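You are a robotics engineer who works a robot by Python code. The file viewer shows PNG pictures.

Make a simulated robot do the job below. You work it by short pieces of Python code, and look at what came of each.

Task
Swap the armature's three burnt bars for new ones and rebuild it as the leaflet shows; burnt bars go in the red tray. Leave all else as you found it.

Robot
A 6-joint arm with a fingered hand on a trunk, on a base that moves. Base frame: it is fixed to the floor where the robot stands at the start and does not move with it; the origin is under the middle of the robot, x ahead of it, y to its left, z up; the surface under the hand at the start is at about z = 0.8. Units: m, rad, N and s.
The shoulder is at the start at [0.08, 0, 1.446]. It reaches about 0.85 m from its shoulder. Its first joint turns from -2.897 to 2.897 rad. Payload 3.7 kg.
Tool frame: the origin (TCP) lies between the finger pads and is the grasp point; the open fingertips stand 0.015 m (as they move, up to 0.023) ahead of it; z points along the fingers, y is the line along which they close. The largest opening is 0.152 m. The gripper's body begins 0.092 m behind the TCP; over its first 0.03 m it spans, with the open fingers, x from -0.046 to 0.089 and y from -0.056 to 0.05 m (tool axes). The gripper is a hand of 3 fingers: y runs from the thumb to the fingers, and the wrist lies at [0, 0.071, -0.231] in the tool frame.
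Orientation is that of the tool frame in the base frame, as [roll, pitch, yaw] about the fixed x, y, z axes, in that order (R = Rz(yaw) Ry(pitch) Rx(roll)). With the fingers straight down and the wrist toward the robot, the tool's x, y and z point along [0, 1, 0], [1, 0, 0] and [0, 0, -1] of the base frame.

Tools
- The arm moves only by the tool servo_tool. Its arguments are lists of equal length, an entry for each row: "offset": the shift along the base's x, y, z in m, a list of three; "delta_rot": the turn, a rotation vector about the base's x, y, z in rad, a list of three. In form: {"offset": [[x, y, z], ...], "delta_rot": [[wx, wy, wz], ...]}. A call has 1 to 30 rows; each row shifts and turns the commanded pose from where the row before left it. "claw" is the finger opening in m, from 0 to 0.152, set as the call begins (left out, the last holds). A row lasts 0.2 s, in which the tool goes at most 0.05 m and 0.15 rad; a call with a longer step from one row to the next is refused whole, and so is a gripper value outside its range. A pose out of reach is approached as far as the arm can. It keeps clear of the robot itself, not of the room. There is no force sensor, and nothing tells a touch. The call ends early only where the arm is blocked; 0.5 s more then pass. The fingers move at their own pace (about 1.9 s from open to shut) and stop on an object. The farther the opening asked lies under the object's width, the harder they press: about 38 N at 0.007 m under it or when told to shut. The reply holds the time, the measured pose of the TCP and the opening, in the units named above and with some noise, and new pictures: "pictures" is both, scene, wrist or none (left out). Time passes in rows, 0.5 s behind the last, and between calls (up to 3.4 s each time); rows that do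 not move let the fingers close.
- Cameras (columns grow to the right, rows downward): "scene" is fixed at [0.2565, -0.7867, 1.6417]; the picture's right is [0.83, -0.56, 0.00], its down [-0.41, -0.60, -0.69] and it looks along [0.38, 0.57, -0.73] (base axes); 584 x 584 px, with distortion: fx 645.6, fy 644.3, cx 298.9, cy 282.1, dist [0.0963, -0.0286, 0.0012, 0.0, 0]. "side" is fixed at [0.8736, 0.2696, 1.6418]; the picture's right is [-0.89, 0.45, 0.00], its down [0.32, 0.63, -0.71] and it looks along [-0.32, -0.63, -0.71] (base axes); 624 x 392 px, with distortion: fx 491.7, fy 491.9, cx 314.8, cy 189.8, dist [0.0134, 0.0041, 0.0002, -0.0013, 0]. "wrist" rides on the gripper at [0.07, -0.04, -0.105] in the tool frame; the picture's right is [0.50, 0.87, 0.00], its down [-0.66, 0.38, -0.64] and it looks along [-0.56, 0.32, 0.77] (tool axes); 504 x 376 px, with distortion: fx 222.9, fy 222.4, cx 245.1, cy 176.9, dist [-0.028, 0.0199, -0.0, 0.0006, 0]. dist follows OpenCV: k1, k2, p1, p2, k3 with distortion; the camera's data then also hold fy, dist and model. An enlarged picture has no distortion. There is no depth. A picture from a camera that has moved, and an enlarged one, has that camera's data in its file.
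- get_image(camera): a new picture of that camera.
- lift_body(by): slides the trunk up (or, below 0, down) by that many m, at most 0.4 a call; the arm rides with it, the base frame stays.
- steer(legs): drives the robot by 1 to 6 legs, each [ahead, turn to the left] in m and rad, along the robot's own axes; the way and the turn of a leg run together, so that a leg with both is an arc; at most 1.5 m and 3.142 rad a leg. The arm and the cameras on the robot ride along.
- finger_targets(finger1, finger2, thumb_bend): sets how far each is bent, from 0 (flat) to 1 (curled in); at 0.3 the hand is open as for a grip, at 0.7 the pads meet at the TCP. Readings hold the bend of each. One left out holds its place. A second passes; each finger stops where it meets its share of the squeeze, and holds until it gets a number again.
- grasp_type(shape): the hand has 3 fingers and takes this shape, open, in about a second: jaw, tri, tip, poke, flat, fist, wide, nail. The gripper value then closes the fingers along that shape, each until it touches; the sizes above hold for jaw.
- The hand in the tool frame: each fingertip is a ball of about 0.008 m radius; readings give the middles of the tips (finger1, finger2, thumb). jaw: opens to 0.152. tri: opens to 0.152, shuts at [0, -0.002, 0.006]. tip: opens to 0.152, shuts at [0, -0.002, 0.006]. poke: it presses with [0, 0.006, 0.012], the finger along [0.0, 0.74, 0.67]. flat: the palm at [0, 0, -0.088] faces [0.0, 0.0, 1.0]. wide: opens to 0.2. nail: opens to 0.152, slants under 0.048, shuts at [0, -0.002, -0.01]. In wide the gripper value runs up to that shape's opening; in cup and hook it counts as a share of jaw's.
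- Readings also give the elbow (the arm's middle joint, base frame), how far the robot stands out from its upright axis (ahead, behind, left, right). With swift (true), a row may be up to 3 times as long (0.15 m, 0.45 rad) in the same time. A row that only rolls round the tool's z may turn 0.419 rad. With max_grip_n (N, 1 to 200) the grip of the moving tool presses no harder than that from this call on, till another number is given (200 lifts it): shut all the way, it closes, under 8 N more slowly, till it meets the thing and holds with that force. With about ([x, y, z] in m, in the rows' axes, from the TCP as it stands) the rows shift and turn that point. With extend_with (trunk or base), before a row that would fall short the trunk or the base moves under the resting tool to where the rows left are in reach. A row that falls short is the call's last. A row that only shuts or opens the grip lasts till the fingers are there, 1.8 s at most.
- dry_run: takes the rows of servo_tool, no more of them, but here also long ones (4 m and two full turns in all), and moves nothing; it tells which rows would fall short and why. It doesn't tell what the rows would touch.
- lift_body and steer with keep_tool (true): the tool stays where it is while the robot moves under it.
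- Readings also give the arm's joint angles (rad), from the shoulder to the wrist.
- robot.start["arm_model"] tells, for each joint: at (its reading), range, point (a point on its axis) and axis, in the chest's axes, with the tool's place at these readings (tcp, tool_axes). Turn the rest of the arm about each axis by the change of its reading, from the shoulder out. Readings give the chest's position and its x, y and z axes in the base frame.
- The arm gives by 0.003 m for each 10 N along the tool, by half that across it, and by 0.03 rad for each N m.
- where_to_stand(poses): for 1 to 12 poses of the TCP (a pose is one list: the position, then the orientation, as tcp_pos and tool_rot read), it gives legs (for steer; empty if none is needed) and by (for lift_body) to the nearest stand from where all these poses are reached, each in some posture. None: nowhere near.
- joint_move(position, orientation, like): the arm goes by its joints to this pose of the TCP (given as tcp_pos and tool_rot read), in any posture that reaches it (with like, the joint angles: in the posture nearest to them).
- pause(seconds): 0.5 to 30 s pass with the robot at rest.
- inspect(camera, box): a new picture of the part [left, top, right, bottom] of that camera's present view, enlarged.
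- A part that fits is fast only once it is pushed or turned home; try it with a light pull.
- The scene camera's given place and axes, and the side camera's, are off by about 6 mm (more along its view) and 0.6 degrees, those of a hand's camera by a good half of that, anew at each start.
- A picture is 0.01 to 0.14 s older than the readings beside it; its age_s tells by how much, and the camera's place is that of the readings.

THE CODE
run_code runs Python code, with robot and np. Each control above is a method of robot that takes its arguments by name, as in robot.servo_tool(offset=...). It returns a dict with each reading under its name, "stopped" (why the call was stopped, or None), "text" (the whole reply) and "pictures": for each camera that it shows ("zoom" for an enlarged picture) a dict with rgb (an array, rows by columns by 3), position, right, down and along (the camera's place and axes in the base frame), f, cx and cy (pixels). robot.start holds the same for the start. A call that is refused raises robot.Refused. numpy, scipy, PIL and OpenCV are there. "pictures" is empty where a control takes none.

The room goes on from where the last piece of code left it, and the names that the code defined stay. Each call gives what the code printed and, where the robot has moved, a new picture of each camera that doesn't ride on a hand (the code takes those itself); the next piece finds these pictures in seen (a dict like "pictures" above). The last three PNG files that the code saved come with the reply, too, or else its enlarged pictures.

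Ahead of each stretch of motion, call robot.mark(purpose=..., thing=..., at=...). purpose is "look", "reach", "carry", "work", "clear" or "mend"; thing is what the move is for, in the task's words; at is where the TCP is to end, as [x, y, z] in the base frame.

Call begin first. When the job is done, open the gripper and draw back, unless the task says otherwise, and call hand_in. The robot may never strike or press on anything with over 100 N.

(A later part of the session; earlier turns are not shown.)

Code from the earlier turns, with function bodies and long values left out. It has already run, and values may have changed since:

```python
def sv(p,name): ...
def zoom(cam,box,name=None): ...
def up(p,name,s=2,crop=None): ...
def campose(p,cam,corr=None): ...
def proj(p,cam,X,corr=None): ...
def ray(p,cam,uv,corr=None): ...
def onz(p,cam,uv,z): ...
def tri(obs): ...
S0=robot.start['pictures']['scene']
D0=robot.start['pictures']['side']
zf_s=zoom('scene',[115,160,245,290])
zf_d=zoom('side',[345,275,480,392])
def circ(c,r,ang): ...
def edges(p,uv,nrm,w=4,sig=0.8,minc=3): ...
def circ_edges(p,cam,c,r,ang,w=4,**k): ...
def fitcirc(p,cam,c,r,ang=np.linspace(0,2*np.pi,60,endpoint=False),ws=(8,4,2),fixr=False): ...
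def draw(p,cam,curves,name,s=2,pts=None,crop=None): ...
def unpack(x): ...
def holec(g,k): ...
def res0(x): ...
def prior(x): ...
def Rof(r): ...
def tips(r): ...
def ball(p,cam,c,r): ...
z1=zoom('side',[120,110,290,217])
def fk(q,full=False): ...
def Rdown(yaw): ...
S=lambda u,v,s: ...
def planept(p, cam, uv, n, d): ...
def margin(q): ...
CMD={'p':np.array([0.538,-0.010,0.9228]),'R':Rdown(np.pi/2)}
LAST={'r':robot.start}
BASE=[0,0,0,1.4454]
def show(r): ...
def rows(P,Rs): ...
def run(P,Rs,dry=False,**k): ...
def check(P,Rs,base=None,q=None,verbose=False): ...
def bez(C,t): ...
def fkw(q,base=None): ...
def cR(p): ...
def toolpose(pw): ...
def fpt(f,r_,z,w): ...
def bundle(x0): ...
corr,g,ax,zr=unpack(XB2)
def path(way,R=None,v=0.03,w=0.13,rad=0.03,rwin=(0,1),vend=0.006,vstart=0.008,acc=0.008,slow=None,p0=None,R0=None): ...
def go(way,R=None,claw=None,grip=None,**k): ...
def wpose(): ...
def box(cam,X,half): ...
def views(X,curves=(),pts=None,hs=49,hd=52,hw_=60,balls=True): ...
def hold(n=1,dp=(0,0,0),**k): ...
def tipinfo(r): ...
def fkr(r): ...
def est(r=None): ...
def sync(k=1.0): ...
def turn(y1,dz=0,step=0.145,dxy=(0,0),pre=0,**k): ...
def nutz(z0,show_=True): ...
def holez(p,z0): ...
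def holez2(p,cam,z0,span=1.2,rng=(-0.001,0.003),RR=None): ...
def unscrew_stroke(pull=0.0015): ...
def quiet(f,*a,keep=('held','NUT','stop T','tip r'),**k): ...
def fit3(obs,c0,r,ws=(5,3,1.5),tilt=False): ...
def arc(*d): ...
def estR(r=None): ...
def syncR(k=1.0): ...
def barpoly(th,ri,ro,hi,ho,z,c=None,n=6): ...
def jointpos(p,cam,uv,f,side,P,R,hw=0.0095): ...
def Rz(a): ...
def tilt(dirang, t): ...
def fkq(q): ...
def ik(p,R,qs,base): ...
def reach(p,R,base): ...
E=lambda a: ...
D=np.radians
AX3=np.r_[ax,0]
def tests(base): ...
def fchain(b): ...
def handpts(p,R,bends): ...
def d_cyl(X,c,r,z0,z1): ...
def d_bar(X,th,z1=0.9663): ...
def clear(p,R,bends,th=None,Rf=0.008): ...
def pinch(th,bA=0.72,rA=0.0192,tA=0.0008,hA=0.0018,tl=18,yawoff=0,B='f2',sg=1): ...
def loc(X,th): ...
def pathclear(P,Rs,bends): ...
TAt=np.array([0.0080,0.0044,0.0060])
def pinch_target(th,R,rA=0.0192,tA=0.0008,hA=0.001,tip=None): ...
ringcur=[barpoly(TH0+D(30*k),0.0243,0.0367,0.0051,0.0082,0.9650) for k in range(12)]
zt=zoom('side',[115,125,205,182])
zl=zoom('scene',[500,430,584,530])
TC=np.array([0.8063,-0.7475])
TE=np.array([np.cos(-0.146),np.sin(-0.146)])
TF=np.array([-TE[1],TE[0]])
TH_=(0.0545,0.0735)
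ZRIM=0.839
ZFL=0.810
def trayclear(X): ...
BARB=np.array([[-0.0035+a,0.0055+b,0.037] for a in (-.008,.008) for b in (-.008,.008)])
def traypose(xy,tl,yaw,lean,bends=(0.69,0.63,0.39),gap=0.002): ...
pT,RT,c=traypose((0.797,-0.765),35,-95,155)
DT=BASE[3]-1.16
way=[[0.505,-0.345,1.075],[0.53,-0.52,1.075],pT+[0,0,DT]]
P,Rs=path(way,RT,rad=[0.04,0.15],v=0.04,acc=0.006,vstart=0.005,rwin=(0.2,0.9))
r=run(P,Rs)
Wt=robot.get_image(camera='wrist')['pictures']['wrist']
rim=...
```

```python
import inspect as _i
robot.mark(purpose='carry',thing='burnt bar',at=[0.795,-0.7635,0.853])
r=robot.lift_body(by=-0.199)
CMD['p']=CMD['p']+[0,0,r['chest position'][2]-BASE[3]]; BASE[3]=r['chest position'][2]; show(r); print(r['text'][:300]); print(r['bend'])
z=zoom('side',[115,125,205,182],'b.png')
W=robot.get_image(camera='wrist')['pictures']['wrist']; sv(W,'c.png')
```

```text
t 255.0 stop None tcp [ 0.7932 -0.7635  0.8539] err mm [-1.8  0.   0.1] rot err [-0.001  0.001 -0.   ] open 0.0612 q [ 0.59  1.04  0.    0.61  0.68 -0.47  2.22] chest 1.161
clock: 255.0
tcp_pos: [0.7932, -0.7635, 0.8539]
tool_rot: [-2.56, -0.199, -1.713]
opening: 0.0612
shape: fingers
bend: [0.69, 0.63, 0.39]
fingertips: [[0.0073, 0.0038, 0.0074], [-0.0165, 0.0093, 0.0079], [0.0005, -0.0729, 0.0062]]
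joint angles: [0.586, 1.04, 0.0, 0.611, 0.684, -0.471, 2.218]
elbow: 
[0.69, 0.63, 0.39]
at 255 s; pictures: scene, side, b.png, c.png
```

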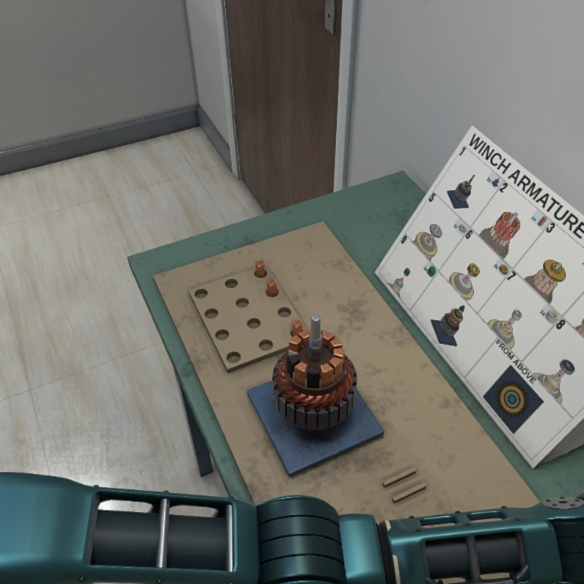

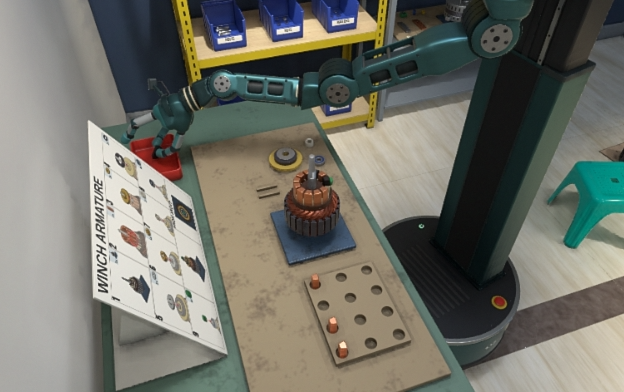

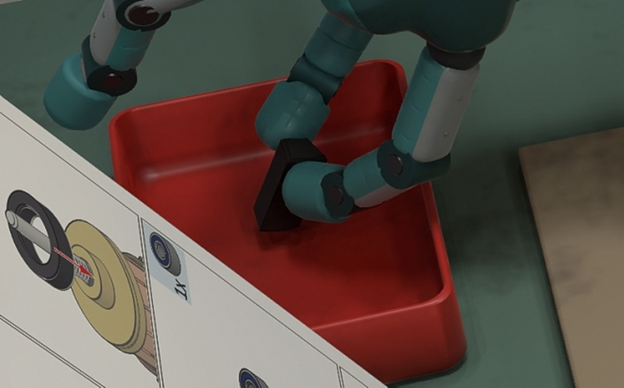

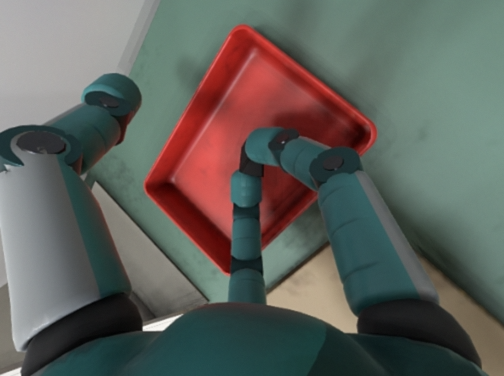

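```python
p=est(); R=estR()
Bw=p+BARB@R.T; print(Bw, ZFL)
z=zoom('side',[140,138,180,163])
draw(z,'side',[Bw[[0,1,3,2,0]],np.c_[Bw[[0,1,3,2,0],:2],np.full(5,ZFL)]],'b.png',1.5)
```

```text
[[ 0.8172 -0.761   0.8231]
 [ 0.8037 -0.7609  0.8145]
 [ 0.815  -0.7765  0.8263]
 [ 0.8015 -0.7764  0.8177]] 0.81
at 255 s; pictures: b.png
```

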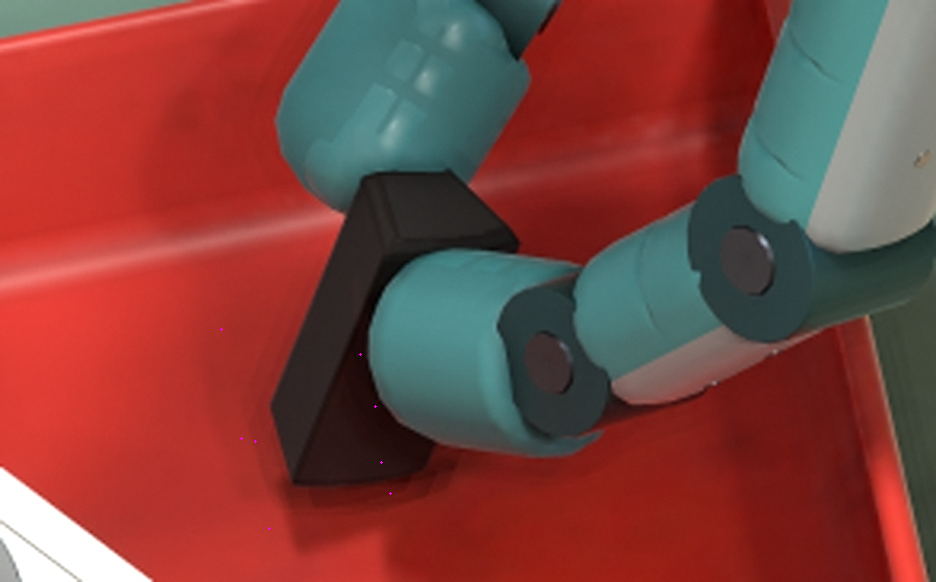

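```python
robot.mark(purpose='clear',thing='burnt bar',at=[0.795,-0.7635,1.053])
r=robot.finger_targets(finger2=0.56); print(r['bend'])
z=zoom('side',[125,130,195,175],'a.png')
r=robot.lift_body(by=0.2)
CMD['p']=CMD['p']+[0,0,r['chest position'][2]-BASE[3]]; BASE[3]=r['chest position'][2]; show(r); print(r['bend'])
z=zoom('side',[115,125,205,182],'b.png')
z=zoom('scene',[267,303,365,401],'c.png')
```

```text
[0.7, 0.58, 0.39]
t 259.3 stop None tcp [ 0.796  -0.7639  1.0524] err mm [ 1.  -0.4 -1.6] rot err [-0.001  0.001 -0.   ] open 0.0611 q [ 0.59  1.04  0.    0.6   0.69 -0.47  2.21] chest 1.3612
[0.7, 0.56, 0.39]
at 259 s; pictures: scene, side, a.png, b.png, c.png
```

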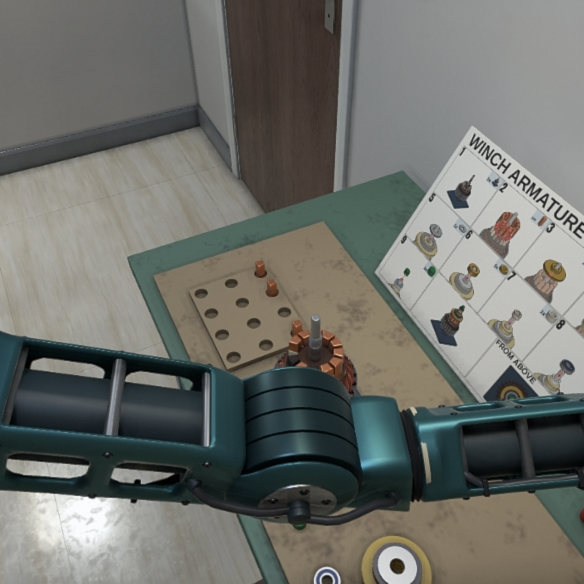

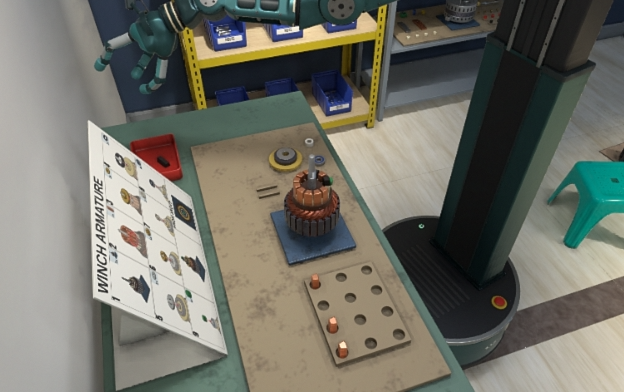

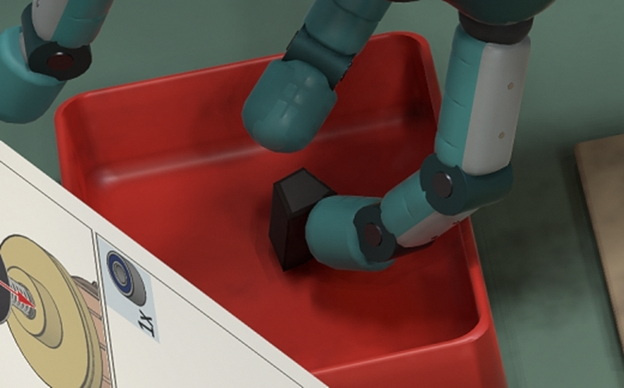

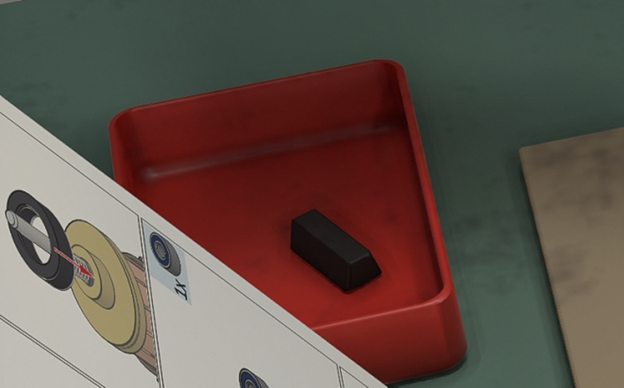

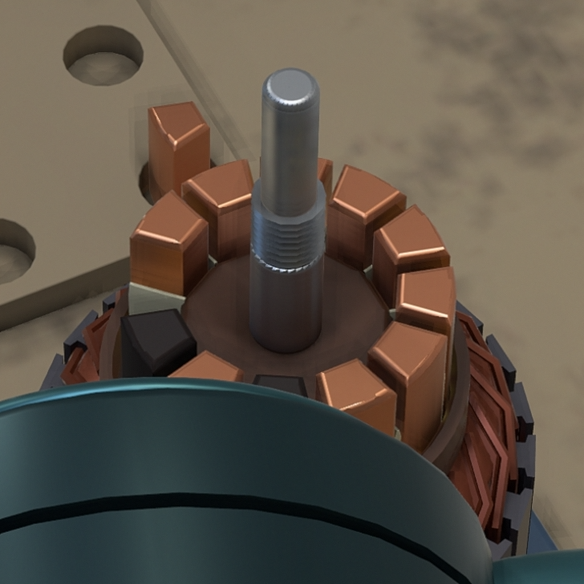

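```python
th=D(171)
for yo in (0,4,8):
    pP,RP=pinch(th,bA=0.70,hA=0.001,tl=16,yawoff=yo)
    pP=pinch_target(th,RP,tA=0.0005)
    print(yo,pP,reach(pP,RP,BASE),clear(pP,RP,(0.70,0.56,0.39),th))
pP,RP=pinch(th,bA=0.70,hA=0.001,tl=16,yawoff=8); pP=pinch_target(th,RP,tA=0.0005)
pH=pP+0.016*E(th)+[0,0,0.04]
P,Rs=path([[0.53,-0.53,1.075],[0.495,-0.40,1.06],pH],RP,v=0.04,rad=0.1,rwin=(0,0.85))
check(P,Rs); pathclear(P,Rs,(0.70,0.56,0.39))
for p,R in list(zip(P,Rs))[::2]:
    H=np.concatenate(handpts(p,R,(0.70,0.56,0.39))); print(p.round(3),H[:,0].max().round(3),H[H[:,0].argmax()].round(3),H[:,2].min().round(3))
```

```text
0 [ 0.5366 -0.3515  0.9705] (np.float64(0.46988565957229467), array([-0.0179,  0.2041,  0.    ,  2.0957,  0.418 , -1.5213,  2.4142])) {'f1 shaft': np.float64(3.2), 'f1 bar': np.float64(-3.6), 'f1 others': np.float64(-0.1), 'f2 shaft': np.float64(42.4), 'f2 bar': np.float64(13.9), 'f2 others': np.float64(15.1), 'th shaft': np.float64(46.0), 'th bar': np.float64(61.6), 'th others': np.float64(23.1), 'palm': np.float64(36.8)}
4 [ 0.536  -0.3517  0.9703] (np.float64(0.4510964995875206), array([-0.0071,  0.2132,  0.    ,  2.0871,  0.458 , -1.556 ,  2.3525])) {'f1 shaft': np.float64(2.9), 'f1 bar': np.float64(-3.6), 'f1 others': np.float64(-0.0), 'f2 shaft': np.float64(42.5), 'f2 bar': np.float64(14.0), 'f2 others': np.float64(16.1), 'th shaft': np.float64(48.3), 'th bar': np.float64(61.2), 'th others': np.float64(24.1), 'palm': np.float64(36.8)}
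8 [ 0.5355 -0.352   0.9702] (np.float64(0.4147353108969891), array([ 0.0029,  0.223 ,  0.    ,  2.0776,  0.4953, -1.5924,  2.2926])) {'f1 shaft': np.float64(2.4), 'f1 bar': np.float64(-3.7), 'f1 others': np.float64(0.1), 'f2 shaft': np.float64(42.6), 'f2 bar': np.float64(13.9), 'f2 others': np.float64(17.2), 'th shaft': np.float64(50.4), 'th bar': np.float64(60.7), 'th others': np.float64(25.1), 'palm': np.float64(36.8)}
rows 18 min margin 0.026 joint 6 row 12, max err 0.0000, min elbow 0.75 end q [-0.01  0.26  0.    2.21  0.49 -1.74  2.38]
{'f1 shaft': 19.2, 'f1 ring': 31.5, 'f2 shaft': 58.6, 'f2 ring': 39.1, 'th shaft': 20.6, 'th ring': 48.5, 'palm': -103.2}
[ 0.787 -0.756  1.055] 0.847 [ 0.847 -0.757  1.086] 1.034
[ 0.753 -0.727  1.057] 0.814 [ 0.814 -0.723  1.087] 1.036
[ 0.7   -0.68   1.062] 0.761 [ 0.761 -0.666  1.087] 1.04
[ 0.643 -0.63   1.066] 0.702 [ 0.702 -0.603  1.086] 1.045
[ 0.586 -0.579  1.07 ] 0.64 [ 0.64  -0.539  1.084] 1.051
[ 0.538 -0.52   1.071] 0.583 [ 0.583 -0.471  1.079] 1.054
[ 0.509 -0.45   1.065] 0.547 [ 0.547 -0.394  1.068] 1.049
[ 0.507 -0.387  1.04 ] 0.543 [ 0.543 -0.329  1.041] 1.025
[ 0.517 -0.356  1.016] 0.552 [ 0.552 -0.298  1.017] 1.001
at 259 s; pictures: none, as the robot has not moved
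```

```python
for way,rw in ((([0.56,-0.54,1.07],[0.515,-0.39,1.058]),(0,0.9)),(([0.56,-0.54,1.065],[0.515,-0.385,1.055]),(0.1,1.0)),(([0.56,-0.54,1.065],[0.515,-0.385,1.055]),(0.2,0.95))):
    P,Rs=path([*way,pH],RP,v=0.04,rad=[0.1,0.04],rwin=rw)
    check(P,Rs); pathclear(P,Rs,(0.70,0.56,0.39))
```

```text
rows 17 min margin 0.084 joint 6 row 12, max err 0.0000, min elbow 0.76 end q [-0.01  0.26  0.    2.21  0.49 -1.74  2.38]
{'f1 shaft': 19.2, 'f1 ring': 31.5, 'f2 shaft': 58.6, 'f2 ring': 39.1, 'th shaft': 22.9, 'th ring': 48.5, 'palm': -103.0}
rows 17 min margin 0.161 joint 6 row 12, max err 0.0000, min elbow 0.77 end q [-0.01  0.26  0.    2.21  0.49 -1.74  2.38]
{'f1 shaft': 19.2, 'f1 ring': 31.5, 'f2 shaft': 58.6, 'f2 ring': 39.1, 'th shaft': 23.1, 'th ring': 48.5, 'palm': -105.1}
rows 17 min margin 0.137 joint 6 row 13, max err 0.0000, min elbow 0.77 end q [-0.01  0.26  0.    2.21  0.49 -1.74  2.38]
{'f1 shaft': 19.2, 'f1 ring': 31.5, 'f2 shaft': 58.6, 'f2 ring': 39.1, 'th shaft': 22.6, 'th ring': 48.5, 'palm': -105.0}
at 259 s; pictures: none, as the robot has not moved
```

```python
robot.mark(purpose='reach',thing='burnt bar',at=pP.round(4).tolist())
r=go([[0.56,-0.54,1.065],[0.515,-0.385,1.055],pH],RP,v=0.04,rad=[0.1,0.04],rwin=(0.1,1.0))
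BASE[3]=r['chest position'][2]
print(loc(tips(r),th), r['bend'])
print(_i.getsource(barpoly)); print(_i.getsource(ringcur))
V=views(AX3+0.02*E(th)+[0,0,0.975],pts=tips(r)[:2])
```

```text
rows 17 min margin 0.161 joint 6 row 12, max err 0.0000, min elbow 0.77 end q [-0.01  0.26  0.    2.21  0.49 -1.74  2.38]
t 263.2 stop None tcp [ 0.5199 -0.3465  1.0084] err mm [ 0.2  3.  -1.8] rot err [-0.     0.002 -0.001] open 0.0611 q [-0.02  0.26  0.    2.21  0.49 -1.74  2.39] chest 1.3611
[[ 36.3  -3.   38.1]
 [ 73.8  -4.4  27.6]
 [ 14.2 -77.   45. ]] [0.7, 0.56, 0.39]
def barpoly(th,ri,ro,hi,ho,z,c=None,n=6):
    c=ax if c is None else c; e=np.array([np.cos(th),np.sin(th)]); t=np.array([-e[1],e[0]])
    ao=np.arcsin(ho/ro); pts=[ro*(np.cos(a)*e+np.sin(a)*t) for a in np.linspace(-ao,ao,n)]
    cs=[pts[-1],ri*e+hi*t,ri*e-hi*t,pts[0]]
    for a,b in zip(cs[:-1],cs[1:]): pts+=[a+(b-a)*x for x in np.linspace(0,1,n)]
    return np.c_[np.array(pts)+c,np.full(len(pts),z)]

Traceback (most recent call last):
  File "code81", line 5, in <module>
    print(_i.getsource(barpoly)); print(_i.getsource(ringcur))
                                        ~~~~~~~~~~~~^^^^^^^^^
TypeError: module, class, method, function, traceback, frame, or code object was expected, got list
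at 263 s; pictures: scene, side
```

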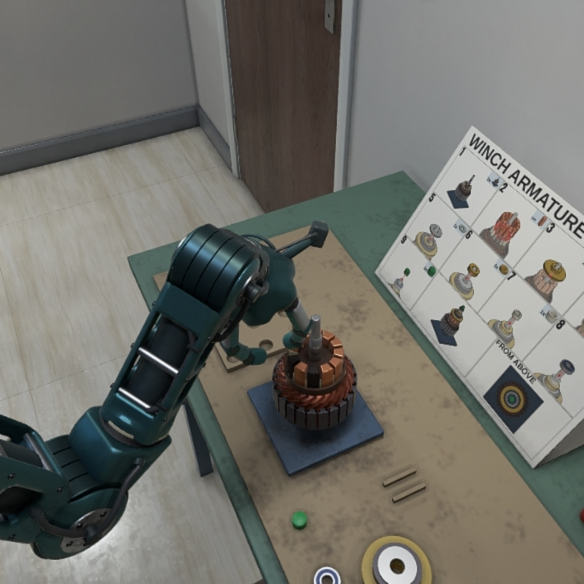

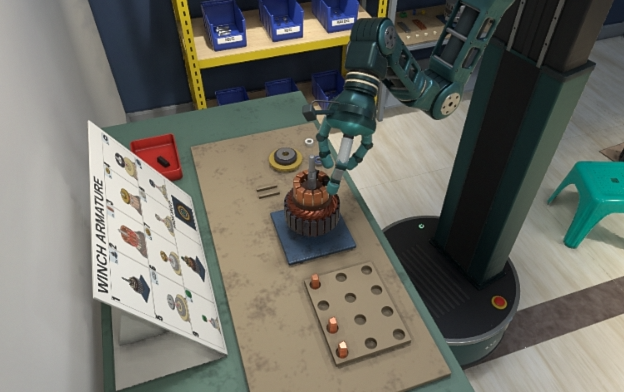

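```python
sync(); syncR()
r=LAST['r']
tp=CMD['p']+np.array(r['fingertips'])@CMD['R'].T; print(loc(tp,th))
V=views(AX3+0.02*E(th)+[0,0,0.975],curves=ringcur,pts=tp[:2])
```

```text
sync mm [ 0.2  2.8 -0.8]
syncR [ 0.0009  0.0012 -0.0024]
[[ 36.3  -2.8  39.2]
 [ 73.7  -4.3  28.6]
 [ 14.  -76.7  46.1]]
at 263 s; pictures: a.png, b.png, c.png
```

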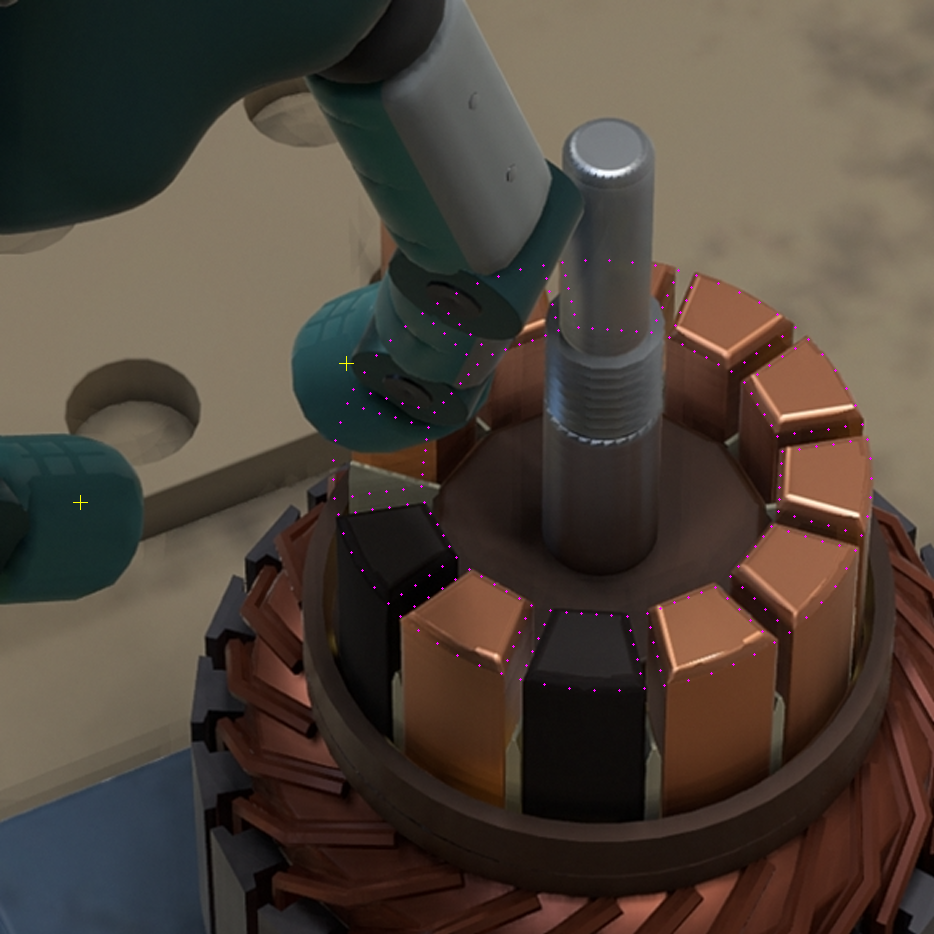

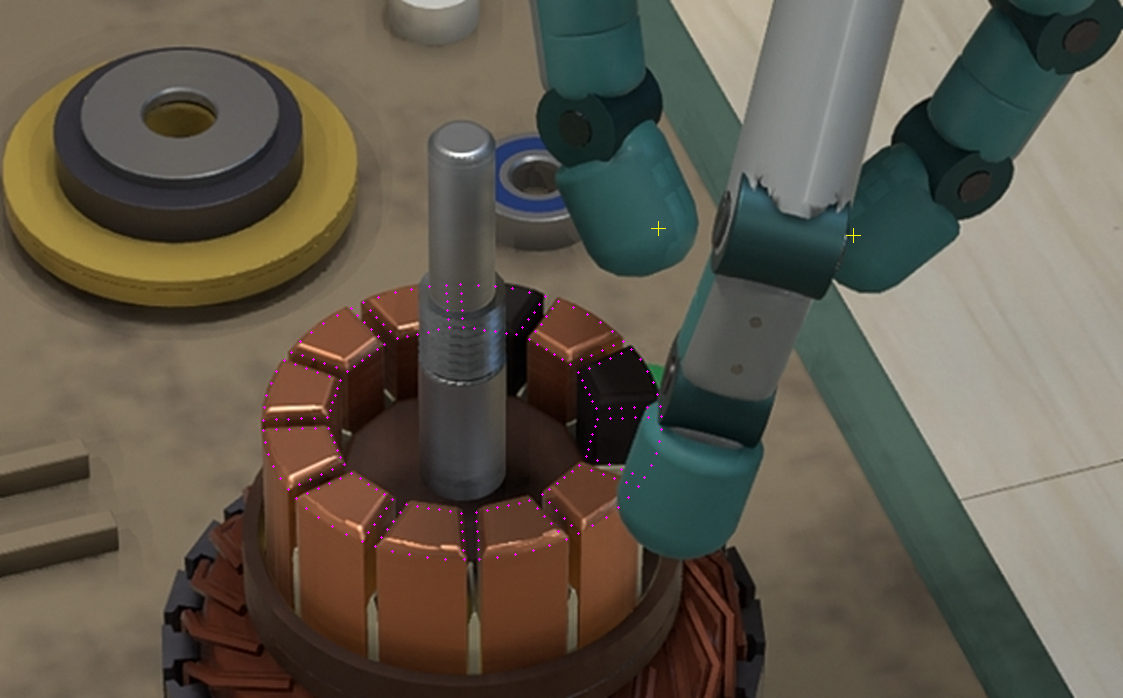

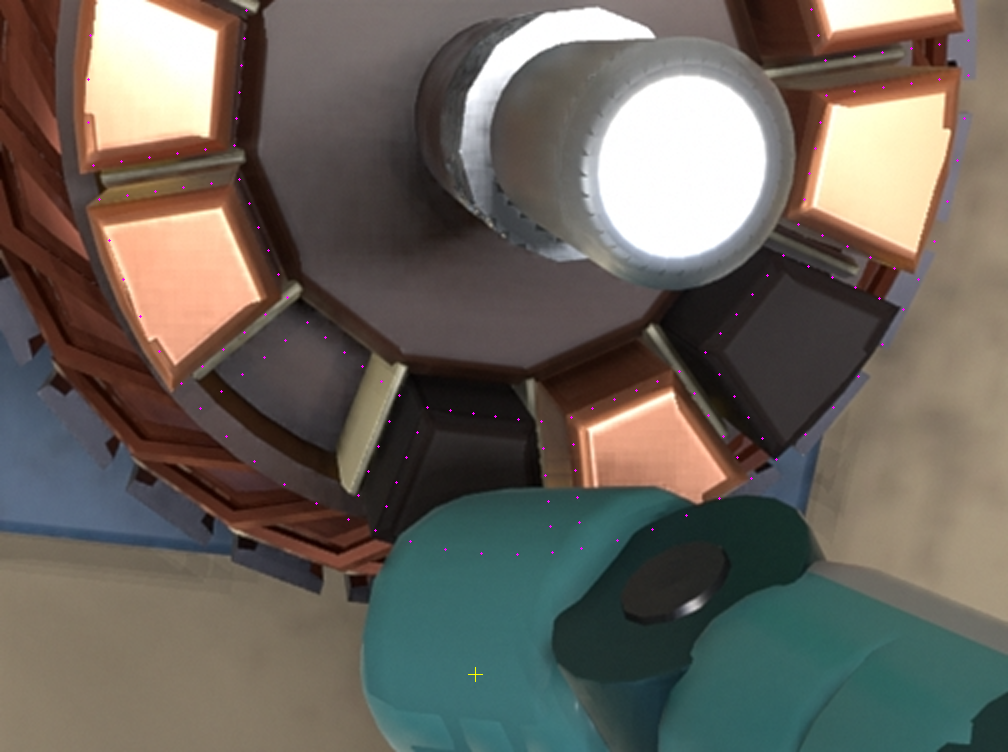

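```python
pP=pinch_target(th,RP,tA=0.0005)
P,Rs=path([pP+[0,0,0.018]-0.0005*E(th),pP],RP,v=0.012,rad=0.01,vend=0.003,slow=(0,1,0.012,0.004))
for p,R in zip(P,Rs): print(loc(p+R@TAt,th),{k:v for k,v in clear(p,R,(0.70,0.56,0.39),th).items() if k[:2]=='f1'})
```

```text
[[29.6 -1.3 32.8]] {'f1 shaft': np.float64(13.3), 'f1 bar': np.float64(23.3), 'f1 others': np.float64(24.3)}
[[23.3 -0.3 24.5]] {'f1 shaft': np.float64(6.1), 'f1 bar': np.float64(15.0), 'f1 others': np.float64(16.2)}
[[19.6  0.4 15.9]] {'f1 shaft': np.float64(2.7), 'f1 bar': np.float64(7.1), 'f1 others': np.float64(8.8)}
[[19.   0.5 11.4]] {'f1 shaft': np.float64(2.2), 'f1 bar': np.float64(3.2), 'f1 others': np.float64(5.3)}
[[19.   0.5  7.9]] {'f1 shaft': np.float64(2.2), 'f1 bar': np.float64(0.2), 'f1 others': np.float64(2.9)}
[[19.1  0.5  4.4]] {'f1 shaft': np.float64(2.3), 'f1 bar': np.float64(-2.4), 'f1 others': np.float64(1.1)}
[[19.2  0.5  1. ]] {'f1 shaft': np.float64(2.4), 'f1 bar': np.float64(-3.7), 'f1 others': np.float64(0.1)}
at 263 s; pictures: none, as the robot has not moved
```

```python
r=run(P,Rs)
p=est(); R=estR(); tp=p+np.array(r['fingertips'])@R.T; print(loc(tp,th),r['bend'], r['fingertips'])
V=views(AX3+0.03*E(th)+[0,0,0.965],curves=ringcur,pts=tp[:2])
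```

```text
t 264.8 stop None tcp [ 0.5355 -0.3557  0.9703] err mm [ 0.  -3.7  0.1] rot err [ 0.    -0.001 -0.003] open 0.0611 q [ 0.01  0.22  0.    2.09  0.5  -1.6   2.29] chest 1.3611
[[ 20.2   3.6   0.6]
 [ 57.6   2.  -10. ]
 [ -2.2 -70.3   7.6]] [0.7, 0.56, 0.39] [[0.0068, 0.0044, 0.0068], [-0.0298, 0.0177, 0.0067], [0.0005, -0.0729, 0.0062]]
at 265 s; pictures: scene, side, a.png, b.png, c.png
```

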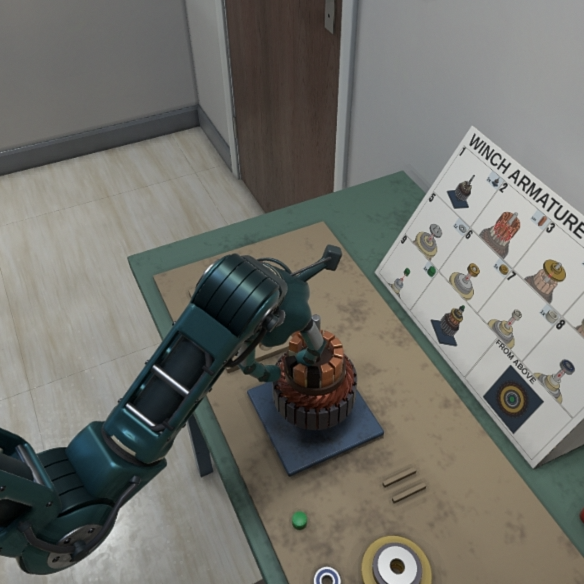

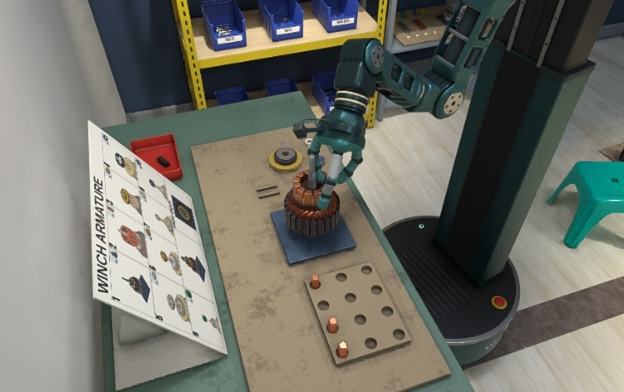

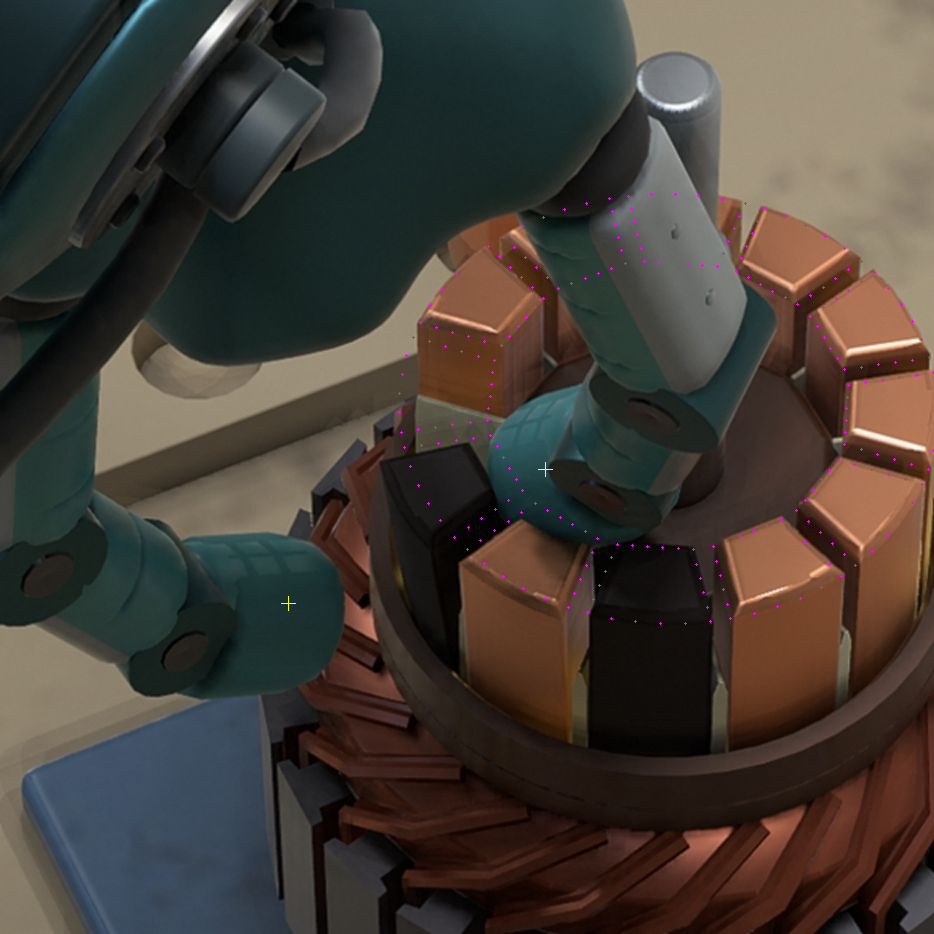

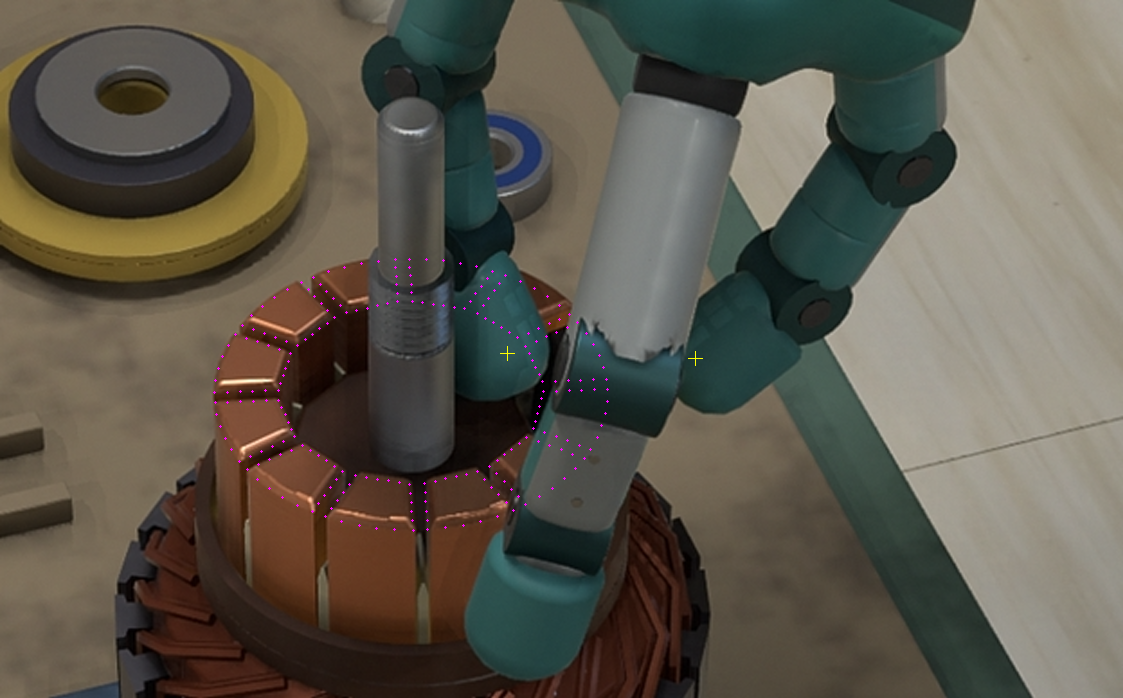

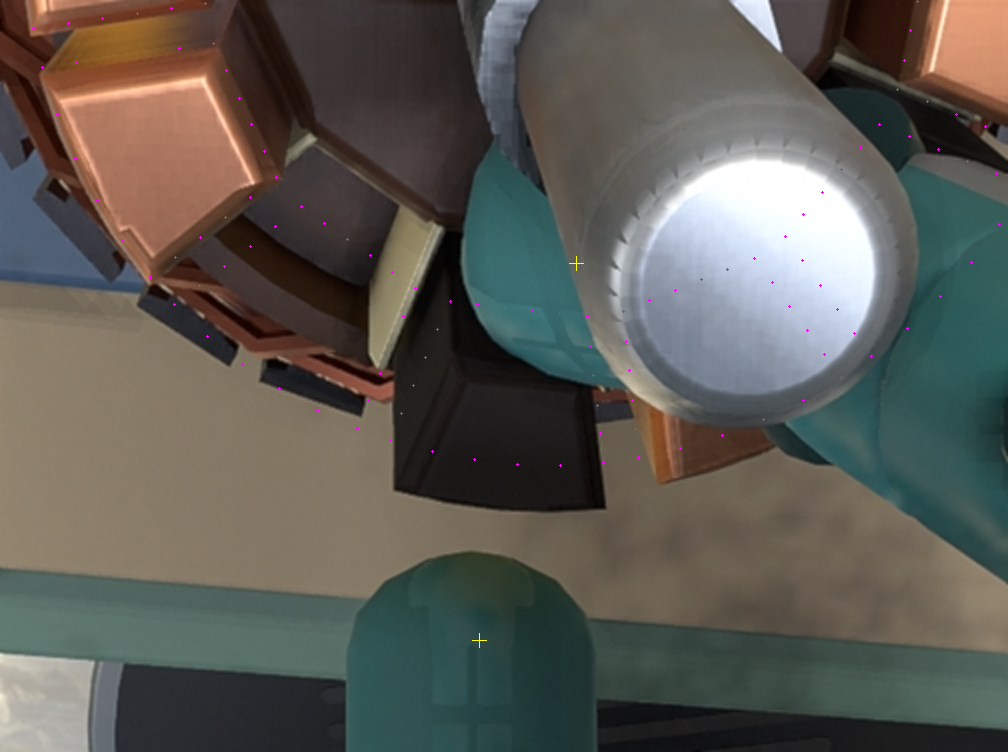

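```python
sync(); syncR()
d=pinch_target(th,CMD['R'],tA=0.0005)-CMD['p']; print(loc(AX3+[0,0,0.965]+d,th))
r=run([CMD['p']+0.5*d,CMD['p']+d],[CMD['R']]*2)
p=est(); R=estR(); tp=p+np.array(r['fingertips'])@R.T; print(loc(tp,th),r['bend'])
V=views(AX3+0.03*E(th)+[0,0,0.965],curves=ringcur,pts=tp[:2])
```

```text
sync mm [-0.7 -3.5  0.7]
syncR [ 0.0009  0.0003 -0.0044]
[[-0.2 -3.6 -0.7]]
t 265.5 stop None tcp [ 0.5368 -0.3517  0.9705] err mm [1.3 0.3 0.3] rot err [0.    0.001 0.001] open 0.0611 q [ 0.    0.23  0.    2.08  0.49 -1.6   2.3 ] chest 1.3611
[[ 19.7  -0.8   1.2]
 [ 57.1  -2.3  -9.3]
 [ -2.7 -74.7   8.3]] [0.7, 0.56, 0.39]
at 266 s; pictures: scene, side, a.png, b.png, c.png
```

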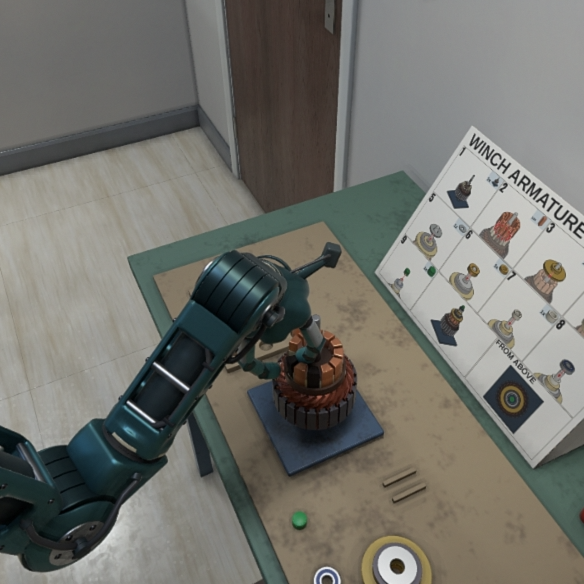

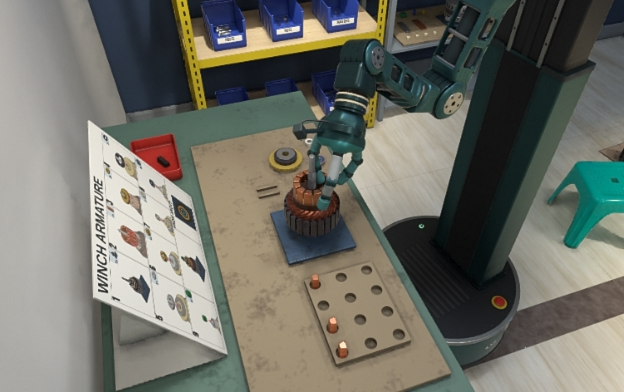

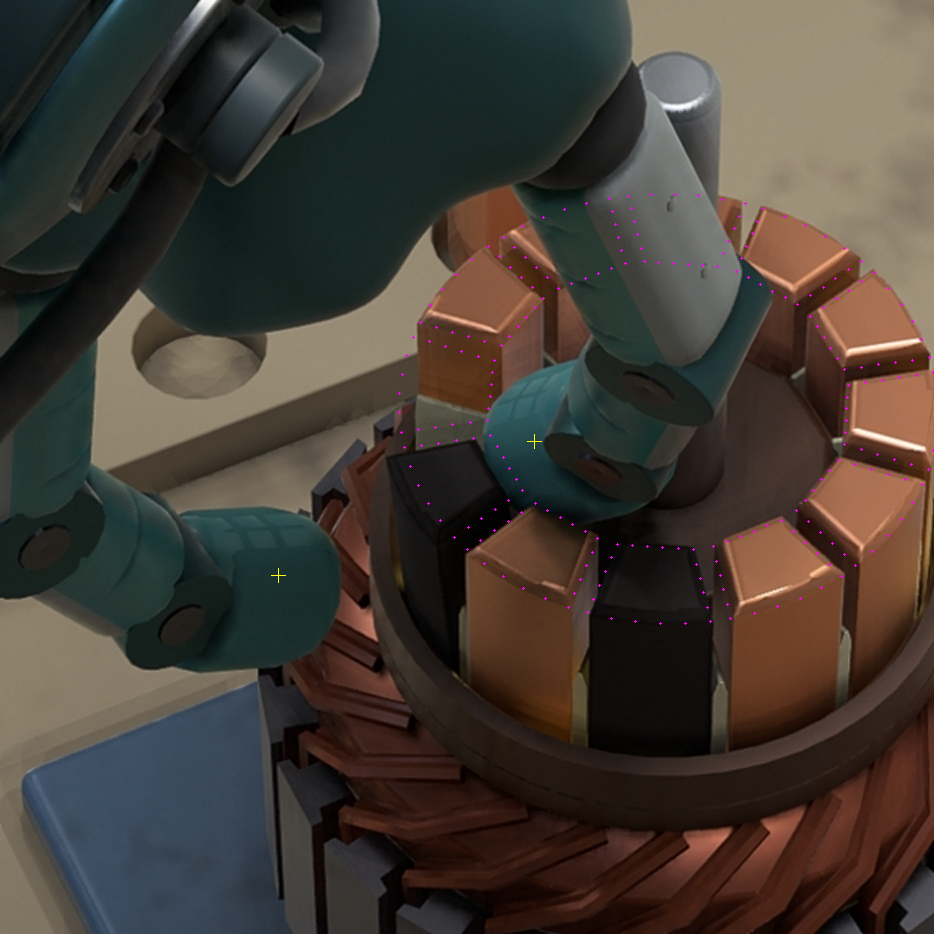

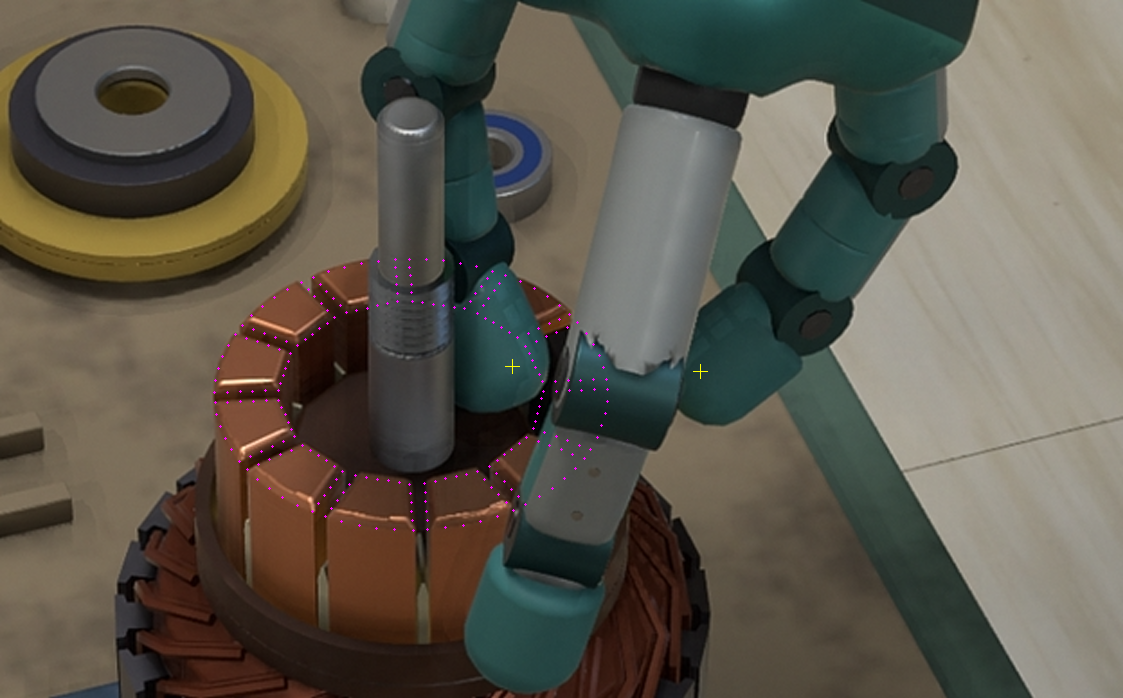

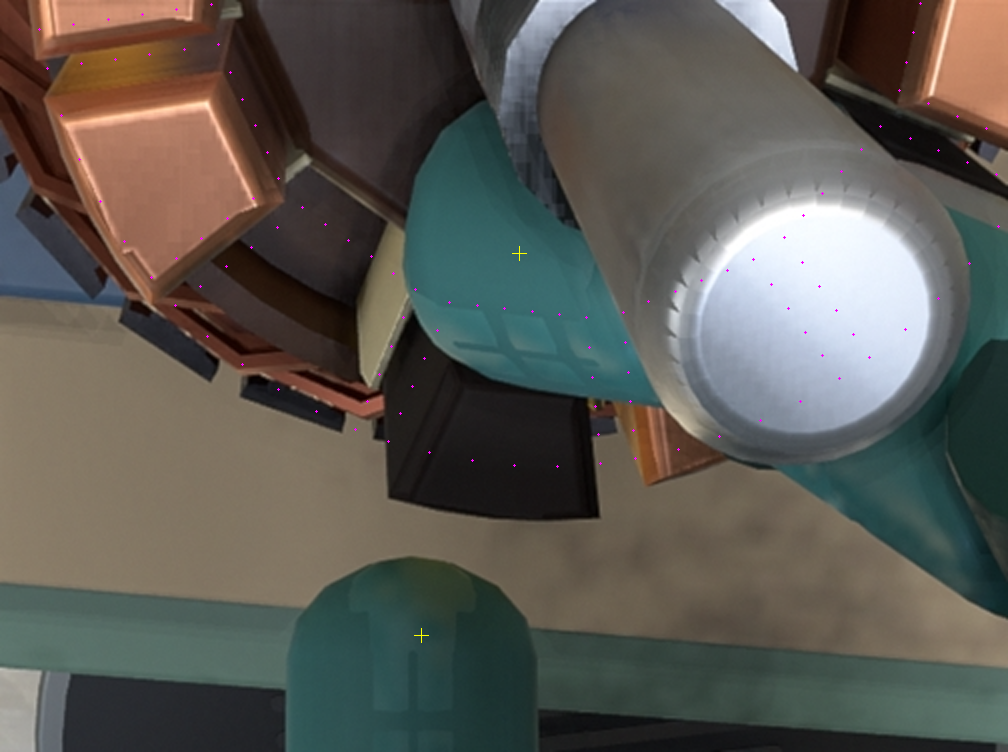

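```python
r=robot.finger_targets(finger2=0.66); print(r['bend'])
r=robot.pause(seconds=0.6); LAST['r']=r; print(r['bend'],r['fingertips'],loc(tips(r),th))
robot.mark(purpose='work',thing='burnt bar',at=(CMD['p']+[0,0,0.016]).round(4).tolist())
p0=CMD['p'].copy()
P=[p0+[0,0,h]-0.0007*E(th)*min(1,h/0.008) for h in (0.002,0.005,0.009,0.013,0.016)]
r=run(P,[CMD['R']]*len(P)); print(r['bend'],r['fingertips'])
V=views(AX3+0.03*E(th)+[0,0,0.97],curves=ringcur,pts=tips(r)[:2])
```

```text
[0.69, 0.62, 0.39]
[0.69, 0.63, 0.39] [[0.0087, 0.0052, 0.0064], [-0.018, 0.0099, 0.0075], [0.0005, -0.0729, 0.0062]] [[ 17.9   1.2   0.7]
 [ 43.1  -4.5  -7.6]
 [ -3.1 -74.2   6.9]]
t 268.8 stop None tcp [ 0.5372 -0.3517  0.9837] err mm [ 1.   0.4 -2.5] rot err [0.    0.001 0.001] open 0.062 q [ 0.    0.26  0.    2.1   0.49 -1.64  2.33] chest 1.3594
[0.69, 0.64, 0.39] [[0.0076, 0.0049, 0.0081], [-0.0171, 0.0098, 0.0068], [0.0005, -0.0729, 0.0062]]
at 269 s; pictures: scene, side, a.png, b.png, c.png
```

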